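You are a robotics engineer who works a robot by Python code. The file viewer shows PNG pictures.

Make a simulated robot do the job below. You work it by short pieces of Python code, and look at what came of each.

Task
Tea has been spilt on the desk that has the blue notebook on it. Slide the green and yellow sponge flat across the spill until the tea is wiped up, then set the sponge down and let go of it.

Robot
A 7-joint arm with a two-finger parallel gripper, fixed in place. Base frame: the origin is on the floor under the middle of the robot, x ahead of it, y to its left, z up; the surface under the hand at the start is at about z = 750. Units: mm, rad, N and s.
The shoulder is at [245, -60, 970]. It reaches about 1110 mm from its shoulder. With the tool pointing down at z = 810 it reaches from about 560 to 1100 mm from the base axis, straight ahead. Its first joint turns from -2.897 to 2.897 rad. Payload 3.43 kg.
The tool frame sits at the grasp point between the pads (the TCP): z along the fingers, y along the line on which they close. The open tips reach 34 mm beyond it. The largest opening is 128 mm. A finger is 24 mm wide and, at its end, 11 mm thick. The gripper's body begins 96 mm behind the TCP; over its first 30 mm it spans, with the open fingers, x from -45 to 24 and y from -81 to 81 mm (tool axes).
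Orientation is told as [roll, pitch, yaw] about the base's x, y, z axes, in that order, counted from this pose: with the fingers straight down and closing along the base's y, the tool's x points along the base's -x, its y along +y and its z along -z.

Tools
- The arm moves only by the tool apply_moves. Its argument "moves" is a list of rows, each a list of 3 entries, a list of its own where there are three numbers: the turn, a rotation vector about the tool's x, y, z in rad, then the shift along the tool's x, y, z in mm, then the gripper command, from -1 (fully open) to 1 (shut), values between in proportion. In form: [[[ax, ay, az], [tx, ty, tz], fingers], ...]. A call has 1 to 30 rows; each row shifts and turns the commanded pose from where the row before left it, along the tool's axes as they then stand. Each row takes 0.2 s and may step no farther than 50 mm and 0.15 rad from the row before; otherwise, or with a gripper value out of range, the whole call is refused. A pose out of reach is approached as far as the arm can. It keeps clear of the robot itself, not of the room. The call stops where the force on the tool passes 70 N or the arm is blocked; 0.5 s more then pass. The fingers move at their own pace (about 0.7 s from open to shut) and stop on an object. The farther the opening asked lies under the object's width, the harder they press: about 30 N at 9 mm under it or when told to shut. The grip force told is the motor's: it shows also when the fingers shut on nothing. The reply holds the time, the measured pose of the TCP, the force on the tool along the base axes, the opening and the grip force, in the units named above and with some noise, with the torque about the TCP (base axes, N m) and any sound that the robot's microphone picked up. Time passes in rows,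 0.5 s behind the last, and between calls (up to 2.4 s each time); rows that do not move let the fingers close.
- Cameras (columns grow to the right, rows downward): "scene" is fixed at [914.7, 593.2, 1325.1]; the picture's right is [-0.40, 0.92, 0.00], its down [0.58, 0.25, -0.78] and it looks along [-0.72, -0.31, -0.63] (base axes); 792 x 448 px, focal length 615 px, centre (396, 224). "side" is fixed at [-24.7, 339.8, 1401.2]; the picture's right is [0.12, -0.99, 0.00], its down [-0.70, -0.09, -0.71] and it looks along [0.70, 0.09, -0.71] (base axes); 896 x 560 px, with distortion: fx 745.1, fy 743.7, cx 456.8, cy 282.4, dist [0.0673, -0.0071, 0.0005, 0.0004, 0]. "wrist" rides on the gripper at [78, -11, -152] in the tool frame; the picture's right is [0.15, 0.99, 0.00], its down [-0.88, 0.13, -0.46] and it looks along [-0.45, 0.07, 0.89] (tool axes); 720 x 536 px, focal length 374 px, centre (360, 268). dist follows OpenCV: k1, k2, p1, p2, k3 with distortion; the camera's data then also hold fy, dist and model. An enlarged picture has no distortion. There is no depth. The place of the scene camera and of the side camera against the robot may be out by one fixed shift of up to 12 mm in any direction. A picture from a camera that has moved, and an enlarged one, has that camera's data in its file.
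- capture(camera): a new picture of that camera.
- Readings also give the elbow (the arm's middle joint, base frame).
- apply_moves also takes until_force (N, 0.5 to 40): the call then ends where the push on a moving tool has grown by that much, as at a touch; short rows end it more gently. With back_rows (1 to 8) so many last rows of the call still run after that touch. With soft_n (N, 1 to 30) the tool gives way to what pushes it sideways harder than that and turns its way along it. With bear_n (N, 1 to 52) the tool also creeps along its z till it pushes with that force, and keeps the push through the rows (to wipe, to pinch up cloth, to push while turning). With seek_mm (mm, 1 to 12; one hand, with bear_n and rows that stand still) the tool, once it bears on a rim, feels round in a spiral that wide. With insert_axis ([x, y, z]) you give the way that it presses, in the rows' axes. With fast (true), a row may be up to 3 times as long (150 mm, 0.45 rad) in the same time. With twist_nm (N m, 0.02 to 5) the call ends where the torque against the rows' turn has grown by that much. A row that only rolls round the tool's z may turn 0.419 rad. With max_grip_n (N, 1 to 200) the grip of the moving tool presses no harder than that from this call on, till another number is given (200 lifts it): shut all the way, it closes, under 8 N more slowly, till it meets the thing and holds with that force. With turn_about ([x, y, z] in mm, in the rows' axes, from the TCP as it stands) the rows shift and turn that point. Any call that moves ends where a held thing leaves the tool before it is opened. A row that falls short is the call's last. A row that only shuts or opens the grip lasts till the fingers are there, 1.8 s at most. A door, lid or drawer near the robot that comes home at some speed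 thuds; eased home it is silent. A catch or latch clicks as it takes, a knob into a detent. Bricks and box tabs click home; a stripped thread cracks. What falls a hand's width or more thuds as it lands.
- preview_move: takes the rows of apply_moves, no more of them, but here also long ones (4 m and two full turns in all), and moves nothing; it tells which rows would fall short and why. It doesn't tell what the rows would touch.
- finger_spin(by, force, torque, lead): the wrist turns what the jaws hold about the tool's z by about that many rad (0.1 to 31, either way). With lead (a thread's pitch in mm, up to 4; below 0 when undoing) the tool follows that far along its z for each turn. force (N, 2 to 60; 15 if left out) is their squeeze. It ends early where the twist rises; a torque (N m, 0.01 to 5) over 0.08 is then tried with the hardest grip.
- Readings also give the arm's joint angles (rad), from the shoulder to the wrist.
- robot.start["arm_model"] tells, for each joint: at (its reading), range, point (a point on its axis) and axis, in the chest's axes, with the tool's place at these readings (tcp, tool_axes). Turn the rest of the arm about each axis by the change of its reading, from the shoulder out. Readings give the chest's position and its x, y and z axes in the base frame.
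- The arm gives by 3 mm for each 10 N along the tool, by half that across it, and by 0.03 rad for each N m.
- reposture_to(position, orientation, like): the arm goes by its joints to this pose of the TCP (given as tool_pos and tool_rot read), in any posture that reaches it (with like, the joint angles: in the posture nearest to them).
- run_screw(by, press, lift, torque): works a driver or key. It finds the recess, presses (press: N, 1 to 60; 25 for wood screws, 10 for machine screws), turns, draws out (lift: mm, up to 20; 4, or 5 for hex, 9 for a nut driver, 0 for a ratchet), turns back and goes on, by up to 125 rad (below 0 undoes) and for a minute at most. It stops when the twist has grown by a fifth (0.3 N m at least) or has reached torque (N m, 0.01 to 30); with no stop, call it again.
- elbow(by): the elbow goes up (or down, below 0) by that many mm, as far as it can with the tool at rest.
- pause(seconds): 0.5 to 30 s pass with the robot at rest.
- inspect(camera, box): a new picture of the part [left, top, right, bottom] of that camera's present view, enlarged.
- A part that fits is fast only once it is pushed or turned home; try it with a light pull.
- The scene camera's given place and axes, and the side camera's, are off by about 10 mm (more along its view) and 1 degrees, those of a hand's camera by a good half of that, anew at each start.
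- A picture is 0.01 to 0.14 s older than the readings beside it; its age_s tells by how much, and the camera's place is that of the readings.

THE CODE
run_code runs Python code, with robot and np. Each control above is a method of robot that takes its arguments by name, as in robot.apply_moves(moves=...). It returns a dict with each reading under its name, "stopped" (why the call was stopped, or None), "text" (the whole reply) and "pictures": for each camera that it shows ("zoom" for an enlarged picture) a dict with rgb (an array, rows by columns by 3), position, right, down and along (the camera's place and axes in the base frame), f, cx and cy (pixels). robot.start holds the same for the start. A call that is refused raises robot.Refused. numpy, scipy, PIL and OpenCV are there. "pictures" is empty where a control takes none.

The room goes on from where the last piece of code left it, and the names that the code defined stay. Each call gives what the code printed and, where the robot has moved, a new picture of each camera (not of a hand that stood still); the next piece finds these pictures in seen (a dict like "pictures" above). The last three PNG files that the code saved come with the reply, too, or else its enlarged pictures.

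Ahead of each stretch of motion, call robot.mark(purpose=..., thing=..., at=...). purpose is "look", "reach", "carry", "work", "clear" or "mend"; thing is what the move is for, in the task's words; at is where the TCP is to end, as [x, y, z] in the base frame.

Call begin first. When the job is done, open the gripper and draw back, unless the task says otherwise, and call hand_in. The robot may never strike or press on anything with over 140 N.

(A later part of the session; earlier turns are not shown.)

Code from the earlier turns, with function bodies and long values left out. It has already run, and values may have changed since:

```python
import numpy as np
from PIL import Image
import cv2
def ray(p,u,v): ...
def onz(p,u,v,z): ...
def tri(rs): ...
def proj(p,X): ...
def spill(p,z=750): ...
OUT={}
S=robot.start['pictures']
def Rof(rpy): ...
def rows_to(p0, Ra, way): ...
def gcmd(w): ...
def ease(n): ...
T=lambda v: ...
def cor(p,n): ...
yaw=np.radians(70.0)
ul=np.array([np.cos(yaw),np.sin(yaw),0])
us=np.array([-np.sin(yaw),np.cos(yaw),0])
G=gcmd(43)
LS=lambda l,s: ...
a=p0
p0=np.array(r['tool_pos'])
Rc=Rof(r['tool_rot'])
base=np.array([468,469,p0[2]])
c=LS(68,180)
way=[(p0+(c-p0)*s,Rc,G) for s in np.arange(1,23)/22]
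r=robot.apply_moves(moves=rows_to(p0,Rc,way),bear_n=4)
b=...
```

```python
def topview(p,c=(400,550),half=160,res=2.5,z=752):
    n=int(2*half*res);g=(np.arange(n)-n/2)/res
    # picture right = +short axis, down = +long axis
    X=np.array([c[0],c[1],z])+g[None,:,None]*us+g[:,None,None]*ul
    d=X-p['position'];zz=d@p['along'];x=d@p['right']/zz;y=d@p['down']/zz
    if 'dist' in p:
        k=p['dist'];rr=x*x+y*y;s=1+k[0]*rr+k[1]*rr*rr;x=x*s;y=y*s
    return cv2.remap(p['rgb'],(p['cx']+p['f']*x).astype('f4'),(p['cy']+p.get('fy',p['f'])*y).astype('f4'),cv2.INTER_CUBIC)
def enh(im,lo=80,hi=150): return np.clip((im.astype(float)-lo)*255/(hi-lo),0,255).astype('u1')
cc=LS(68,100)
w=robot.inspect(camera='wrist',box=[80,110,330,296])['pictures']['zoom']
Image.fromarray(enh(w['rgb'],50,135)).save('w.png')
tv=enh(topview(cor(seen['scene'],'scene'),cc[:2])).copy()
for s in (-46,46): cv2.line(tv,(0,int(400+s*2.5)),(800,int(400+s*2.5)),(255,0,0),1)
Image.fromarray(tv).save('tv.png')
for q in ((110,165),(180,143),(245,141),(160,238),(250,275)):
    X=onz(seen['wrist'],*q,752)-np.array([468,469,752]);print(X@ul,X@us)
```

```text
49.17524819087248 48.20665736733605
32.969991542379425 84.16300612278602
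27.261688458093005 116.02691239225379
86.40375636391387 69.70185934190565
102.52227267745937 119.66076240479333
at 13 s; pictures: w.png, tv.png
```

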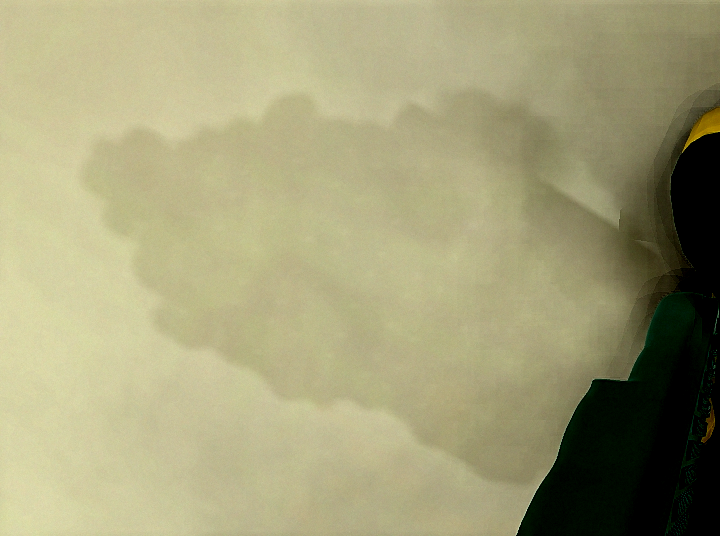

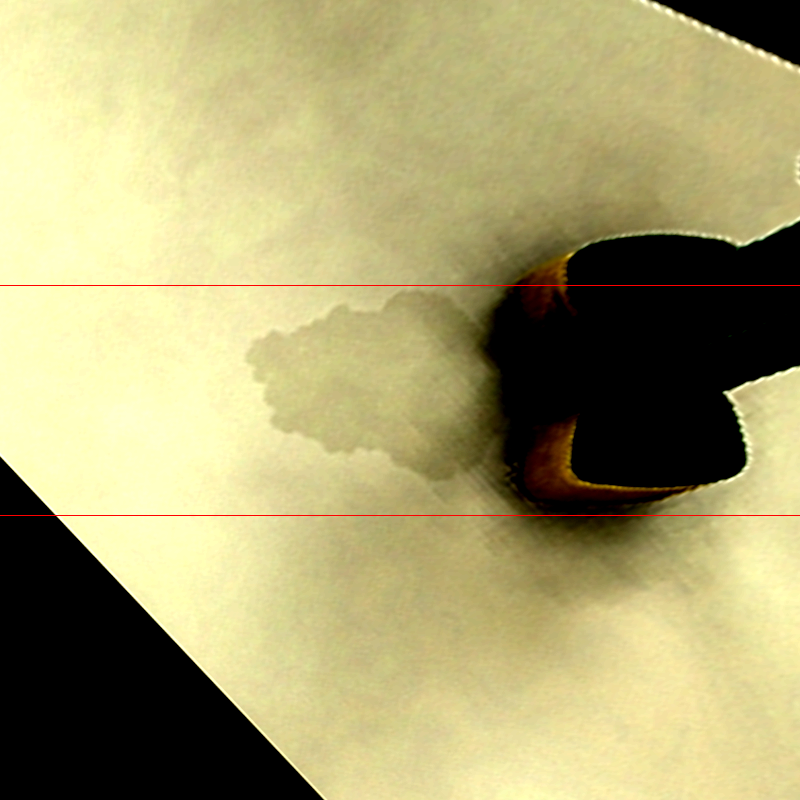

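```python
p0=np.array(r['tool_pos']);Rc=Rof(r['tool_rot'])
base=np.array([468,469,p0[2]])
c=LS(64,2)
way=[(p0+(c-p0)*s,Rc,G) for s in np.arange(1,23)/22]
robot.mark(purpose='work',thing='spilt tea',at=c.tolist())
r=robot.apply_moves(moves=rows_to(p0,Rc,way),bear_n=4)
print(r['text'])
sd_=robot.inspect(camera='side',box=[150,340,390,520])['pictures']['zoom']
Image.fromarray(sd_['rgb']).save('z_side.png')
w=robot.inspect(camera='wrist',box=[400,150,720,390])['pictures']['zoom']
Image.fromarray(enh(w['rgb'],50,135)).save('w.png')
```

```text
time: 17.5
tool_pos: [489.0, 532.2, 792.9]
tool_rot: [0.005, 0.004, 1.224]
contact_force: [-1.7, 1.1, 3.5]
wrist_torque: [0.03, 0.1, 0.01]
width: 44.8
grasp_force: 7.3
joint angles: [-1.127, 0.674, 0.126, 1.665, 0.124, 0.801, -0.087]
elbow: [377.1, 228.2, 1302.3]
joints allow a turn about the tool's z of: [3.491, -3.491]
chest position: [257.6, -0.3, 966.0]
chest axes: [[0.9999, 0.0001, -0.0136], [-0.0001, 1.0, 0.0], [0.0136, 0.0, 0.9999]]
at 18 s; pictures: scene, wrist, side, z_side.png, w.png
```

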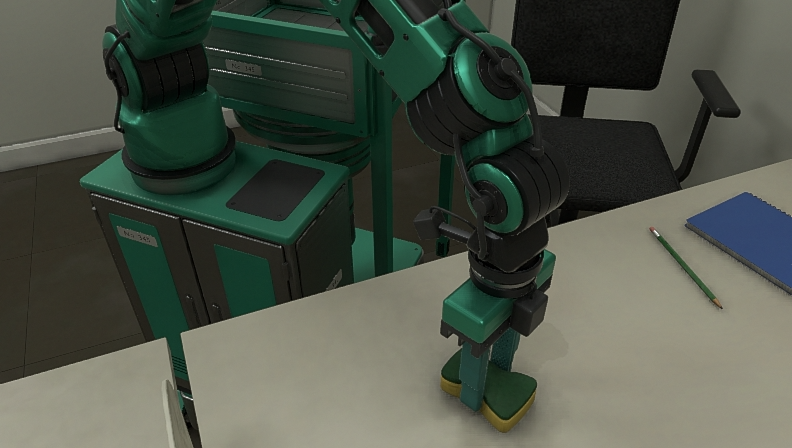

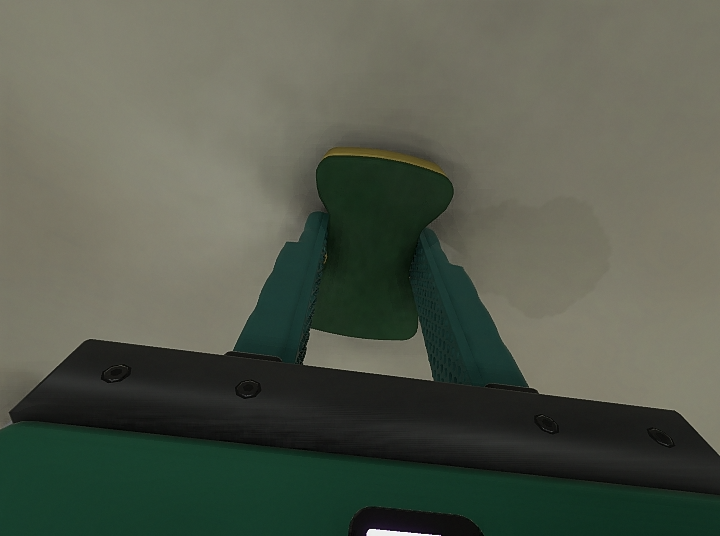

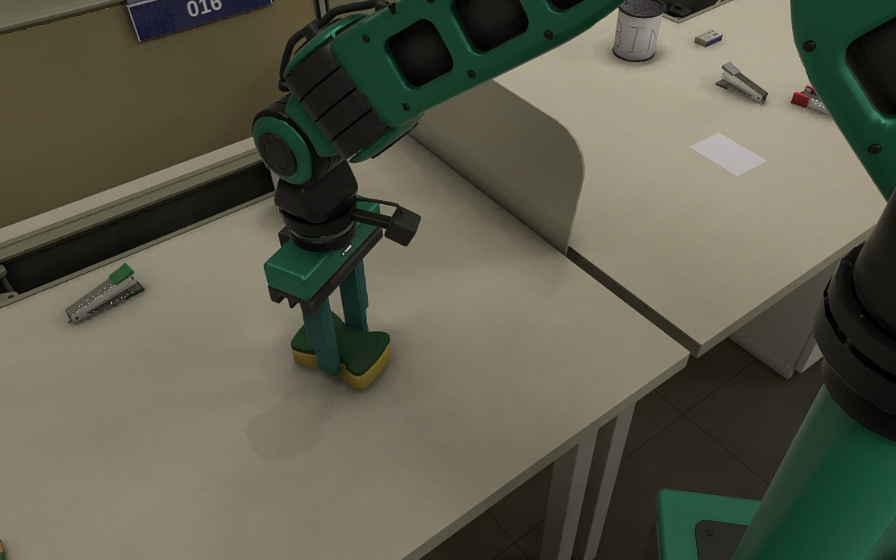

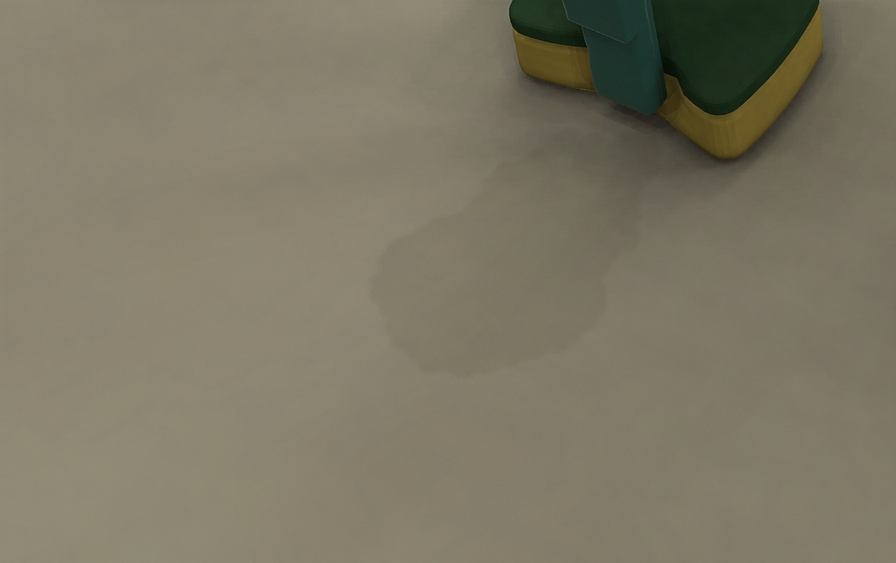

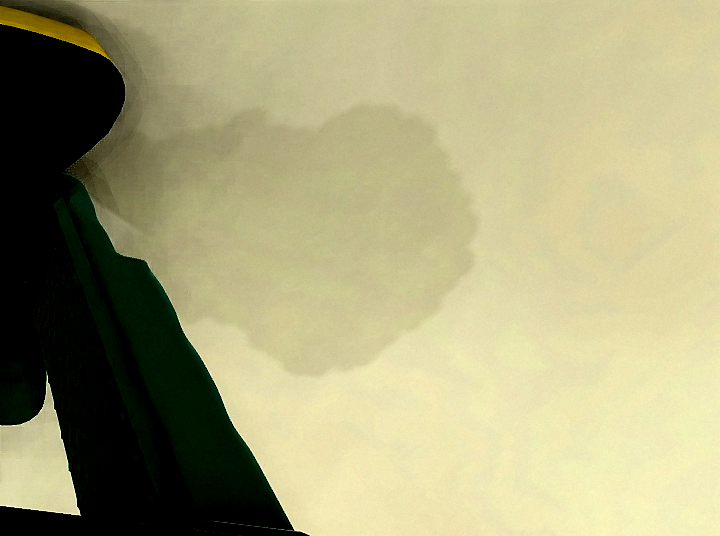

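```python
A=cv2.GaussianBlur(topview(cor(S['side'],'side'),cc[:2]).astype('f4'),(0,0),2)
B=cv2.GaussianBlur(topview(cor(seen['side'],'side'),cc[:2]).astype('f4'),(0,0),2)
rat=B/np.maximum(A,1)
Image.fromarray(np.clip((rat-0.8)*255/0.35,0,255).astype('u1')).save('ratio.png')
tv2=enh(topview(cor(seen['scene'],'scene'),cc[:2]))
tv1=np.array(Image.open('tv.png'))
Image.fromarray(np.hstack([tv1[250:550,200:560],tv2[250:550,200:560]])).save('cmp.png')
def un(t,y,x): return t[y-4:y+5,x-10:x+11].reshape(-1,3).mean(0)*70/255+80
for t in (tv1,tv2):
    print([ (un(t,yi,x)/un(t,yo,x)).round(3).tolist() for x,yi,yo in ((435,465,490),(410,455,482),(415,305,278))])
print((un(tv1,435,330)/un(tv1,465,330)).round(3).tolist())
```

```text
[[0.94, 0.936, 0.927], [0.971, 0.968, 0.958], [0.954, 0.945, 0.938]]
[[0.94, 0.937, 0.929], [0.953, 0.947, 0.94], [1.0, 1.0, 1.0]]
[0.955, 0.952, 0.951]
at 18 s; pictures: ratio.png, cmp.png
```

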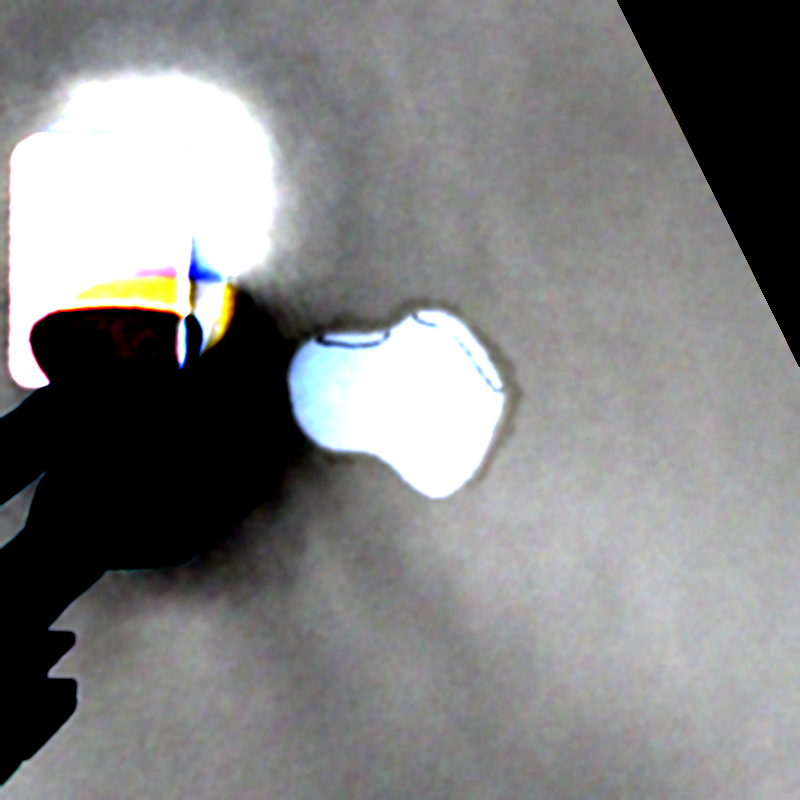

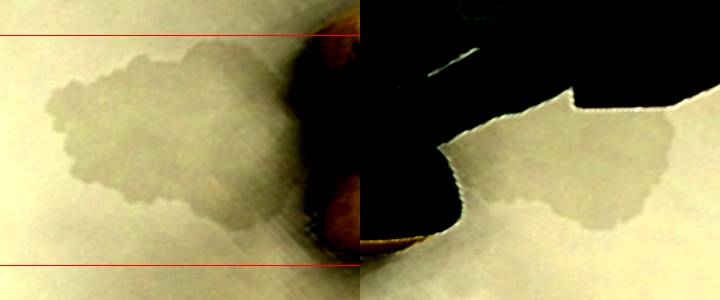

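```python
p0=np.array(r['tool_pos']);Rc=Rof(r['tool_rot'])
c=np.array([469.,468.,795.5])
way=[]
for h,dz in ((0.03,8),(0.2,14),(0.5,16),(0.8,13),(0.96,7),(1,2.5),(1,0)):
    q=p0+(c-p0)*h;q[2]+=dz;way.append((q,Rc,G))
robot.mark(purpose='carry',thing='green and yellow sponge',at=c.tolist())
r=robot.apply_moves(moves=rows_to(p0,Rc,way))
print(r['text'])
Image.fromarray(robot.inspect(camera='side',box=[200,310,470,490])['pictures']['zoom']['rgb']).save('z_side.png')
Image.fromarray(robot.inspect(camera='scene',box=[380,280,640,440])['pictures']['zoom']['rgb']).save('z_scene.png')
```

```text
time: 19.2
tool_pos: [470.6, 467.8, 795.8]
tool_rot: [0.002, 0.005, 1.223]
contact_force: [-0.1, -0.2, 2.7]
wrist_torque: [0.01, 0.01, 0.02]
width: 44.8
grasp_force: 6.8
joint angles: [-1.1, 0.56, 0.14, 1.881, 0.112, 0.702, -0.079]
elbow: [366.4, 190.9, 1331.8]
joints allow a turn about the tool's z of: [3.316, -3.142]
chest position: [257.6, -0.4, 966.0]
chest axes: [[0.9999, 0.0001, -0.0136], [-0.0001, 1.0, 0.0001], [0.0136, -0.0001, 0.9999]]
at 19 s; pictures: scene, wrist, side, z_side.png, z_scene.png
```

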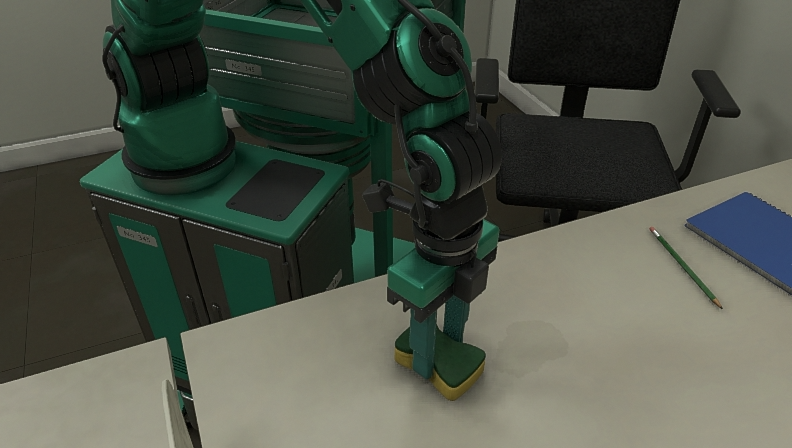

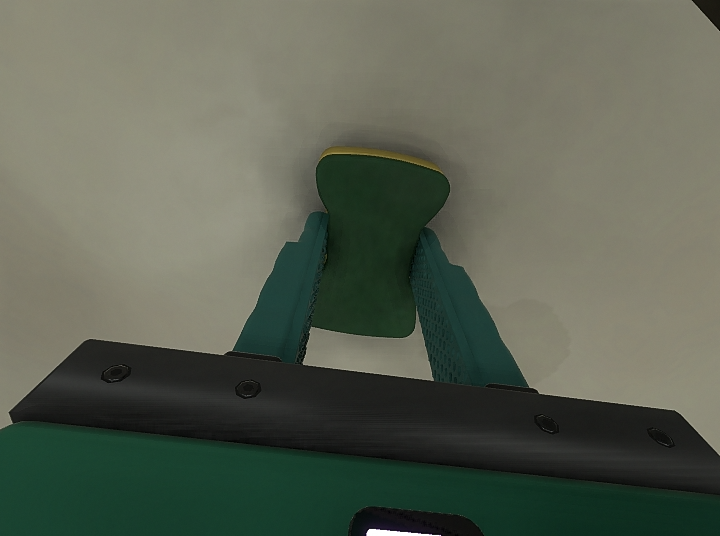

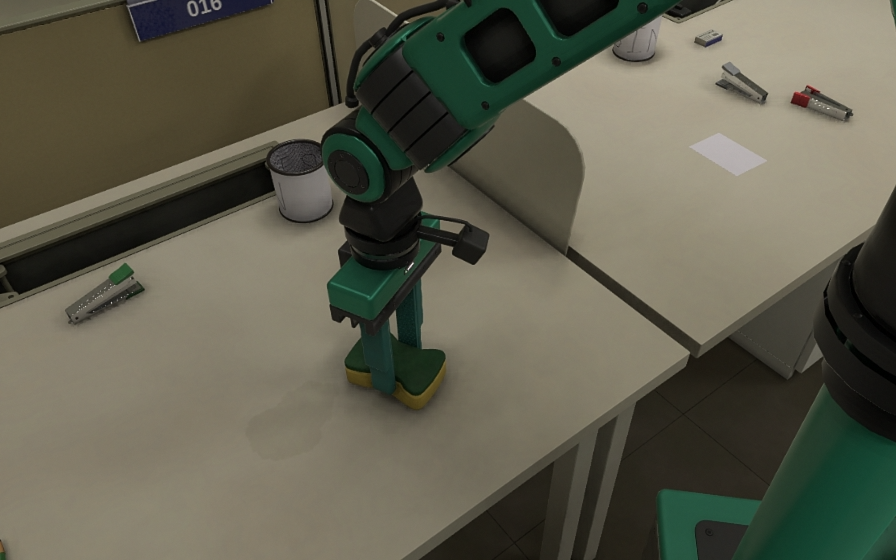

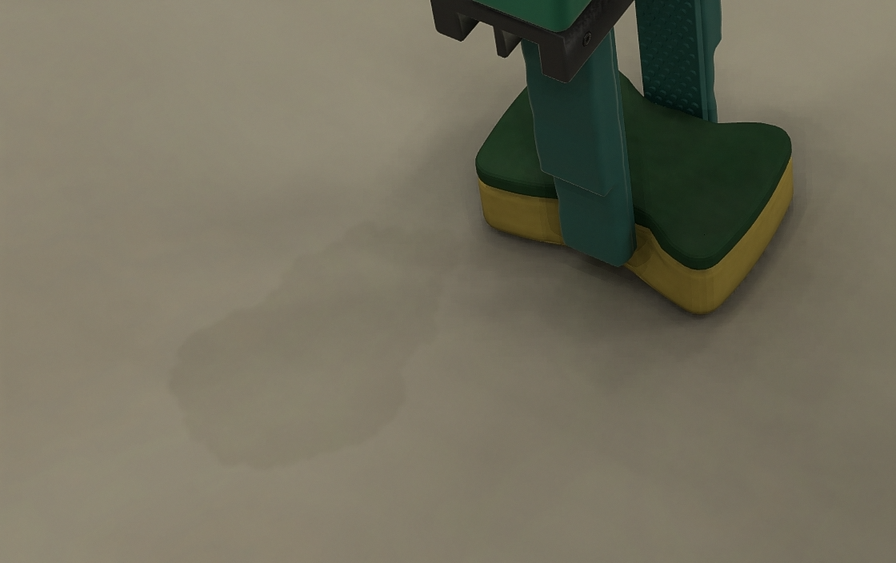

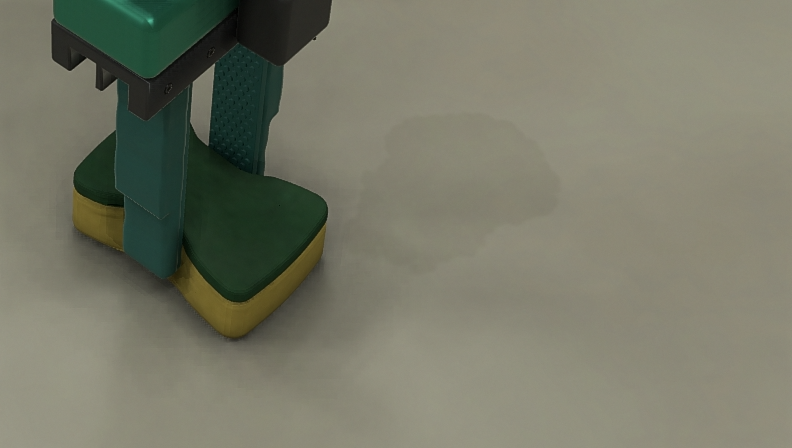

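```python
p0=np.array(r['tool_pos']);Rc=Rof(r['tool_rot'])
c=p0+np.array([0,0,140.])
way=[(p0,Rc,gcmd(92))]
for s in ease(6): way.append((p0+(c-p0)*s,Rc,gcmd(92+36*s)))
robot.mark(purpose='clear',thing='green and yellow sponge',at=c.tolist())
r=robot.apply_moves(moves=rows_to(p0,Rc,way))
print(r['text'])
Image.fromarray(robot.inspect(camera='side',box=[200,310,470,490])['pictures']['zoom']['rgb']).save('z_side.png')
Image.fromarray(robot.inspect(camera='scene',box=[380,280,640,440])['pictures']['zoom']['rgb']).save('z_scene.png')
```

```text
time: 21.6
tool_pos: [469.2, 468.6, 934.9]
tool_rot: [0.0, -0.002, 1.225]
contact_force: [0.2, 0.0, 0.3]
wrist_torque: [0.01, 0.03, -0.01]
width: 128.1
grasp_force: 0.0
joint angles: [-1.093, 0.379, 0.155, 1.773, 0.127, 0.984, -0.093]
elbow: [335.3, 125.5, 1377.8]
joints allow a turn about the tool's z of: [3.491, -3.142]
chest position: [257.6, -0.3, 966.0]
chest axes: [[0.9999, 0.0, -0.0137], [0.0, 1.0, -0.0001], [0.0137, 0.0001, 0.9999]]
at 22 s; pictures: scene, wrist, side, z_side.png, z_scene.png
```

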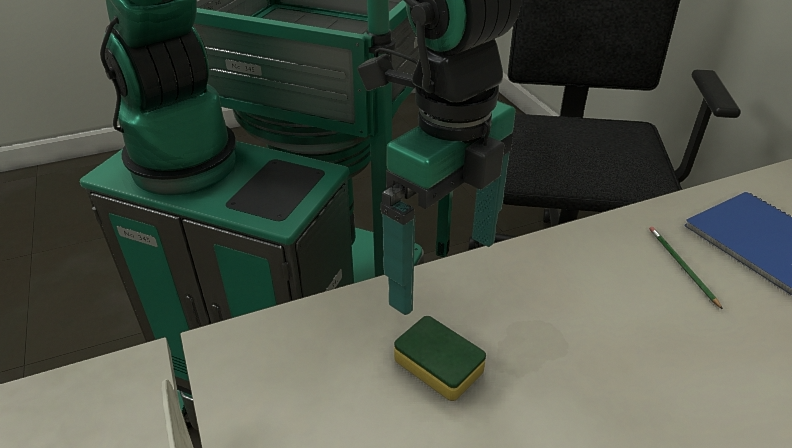

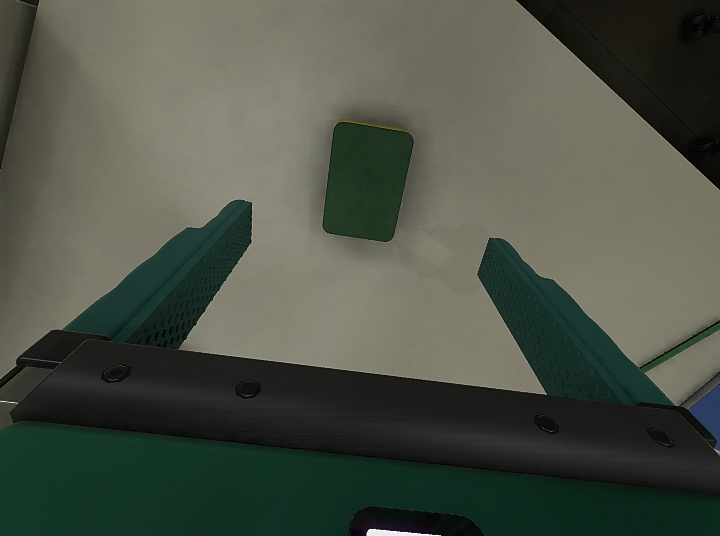

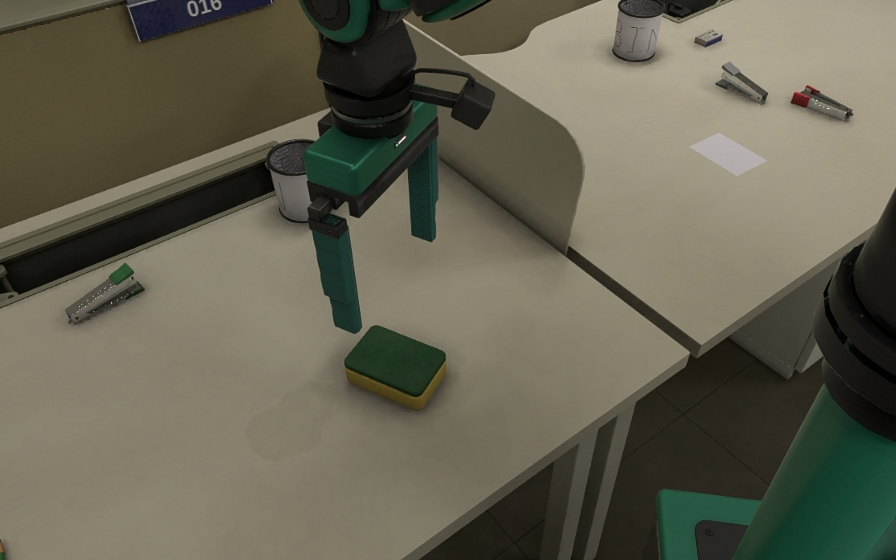

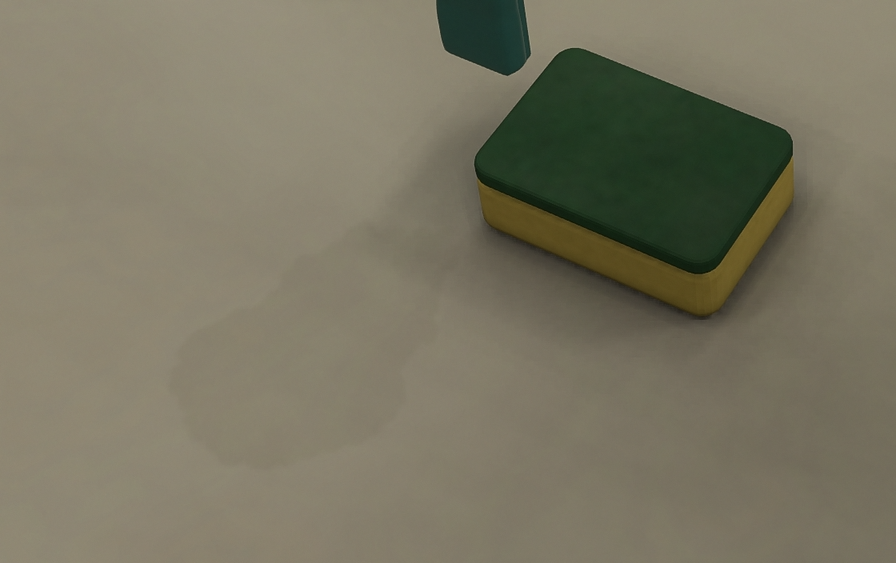

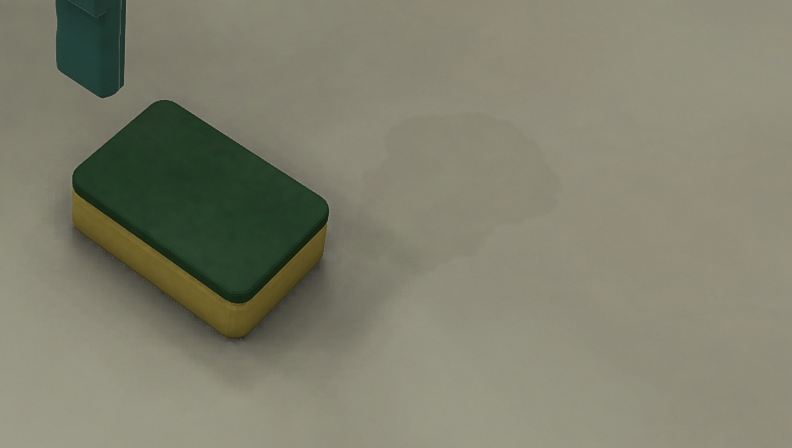

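Request:
hand_in()

```text
Handed in.
```

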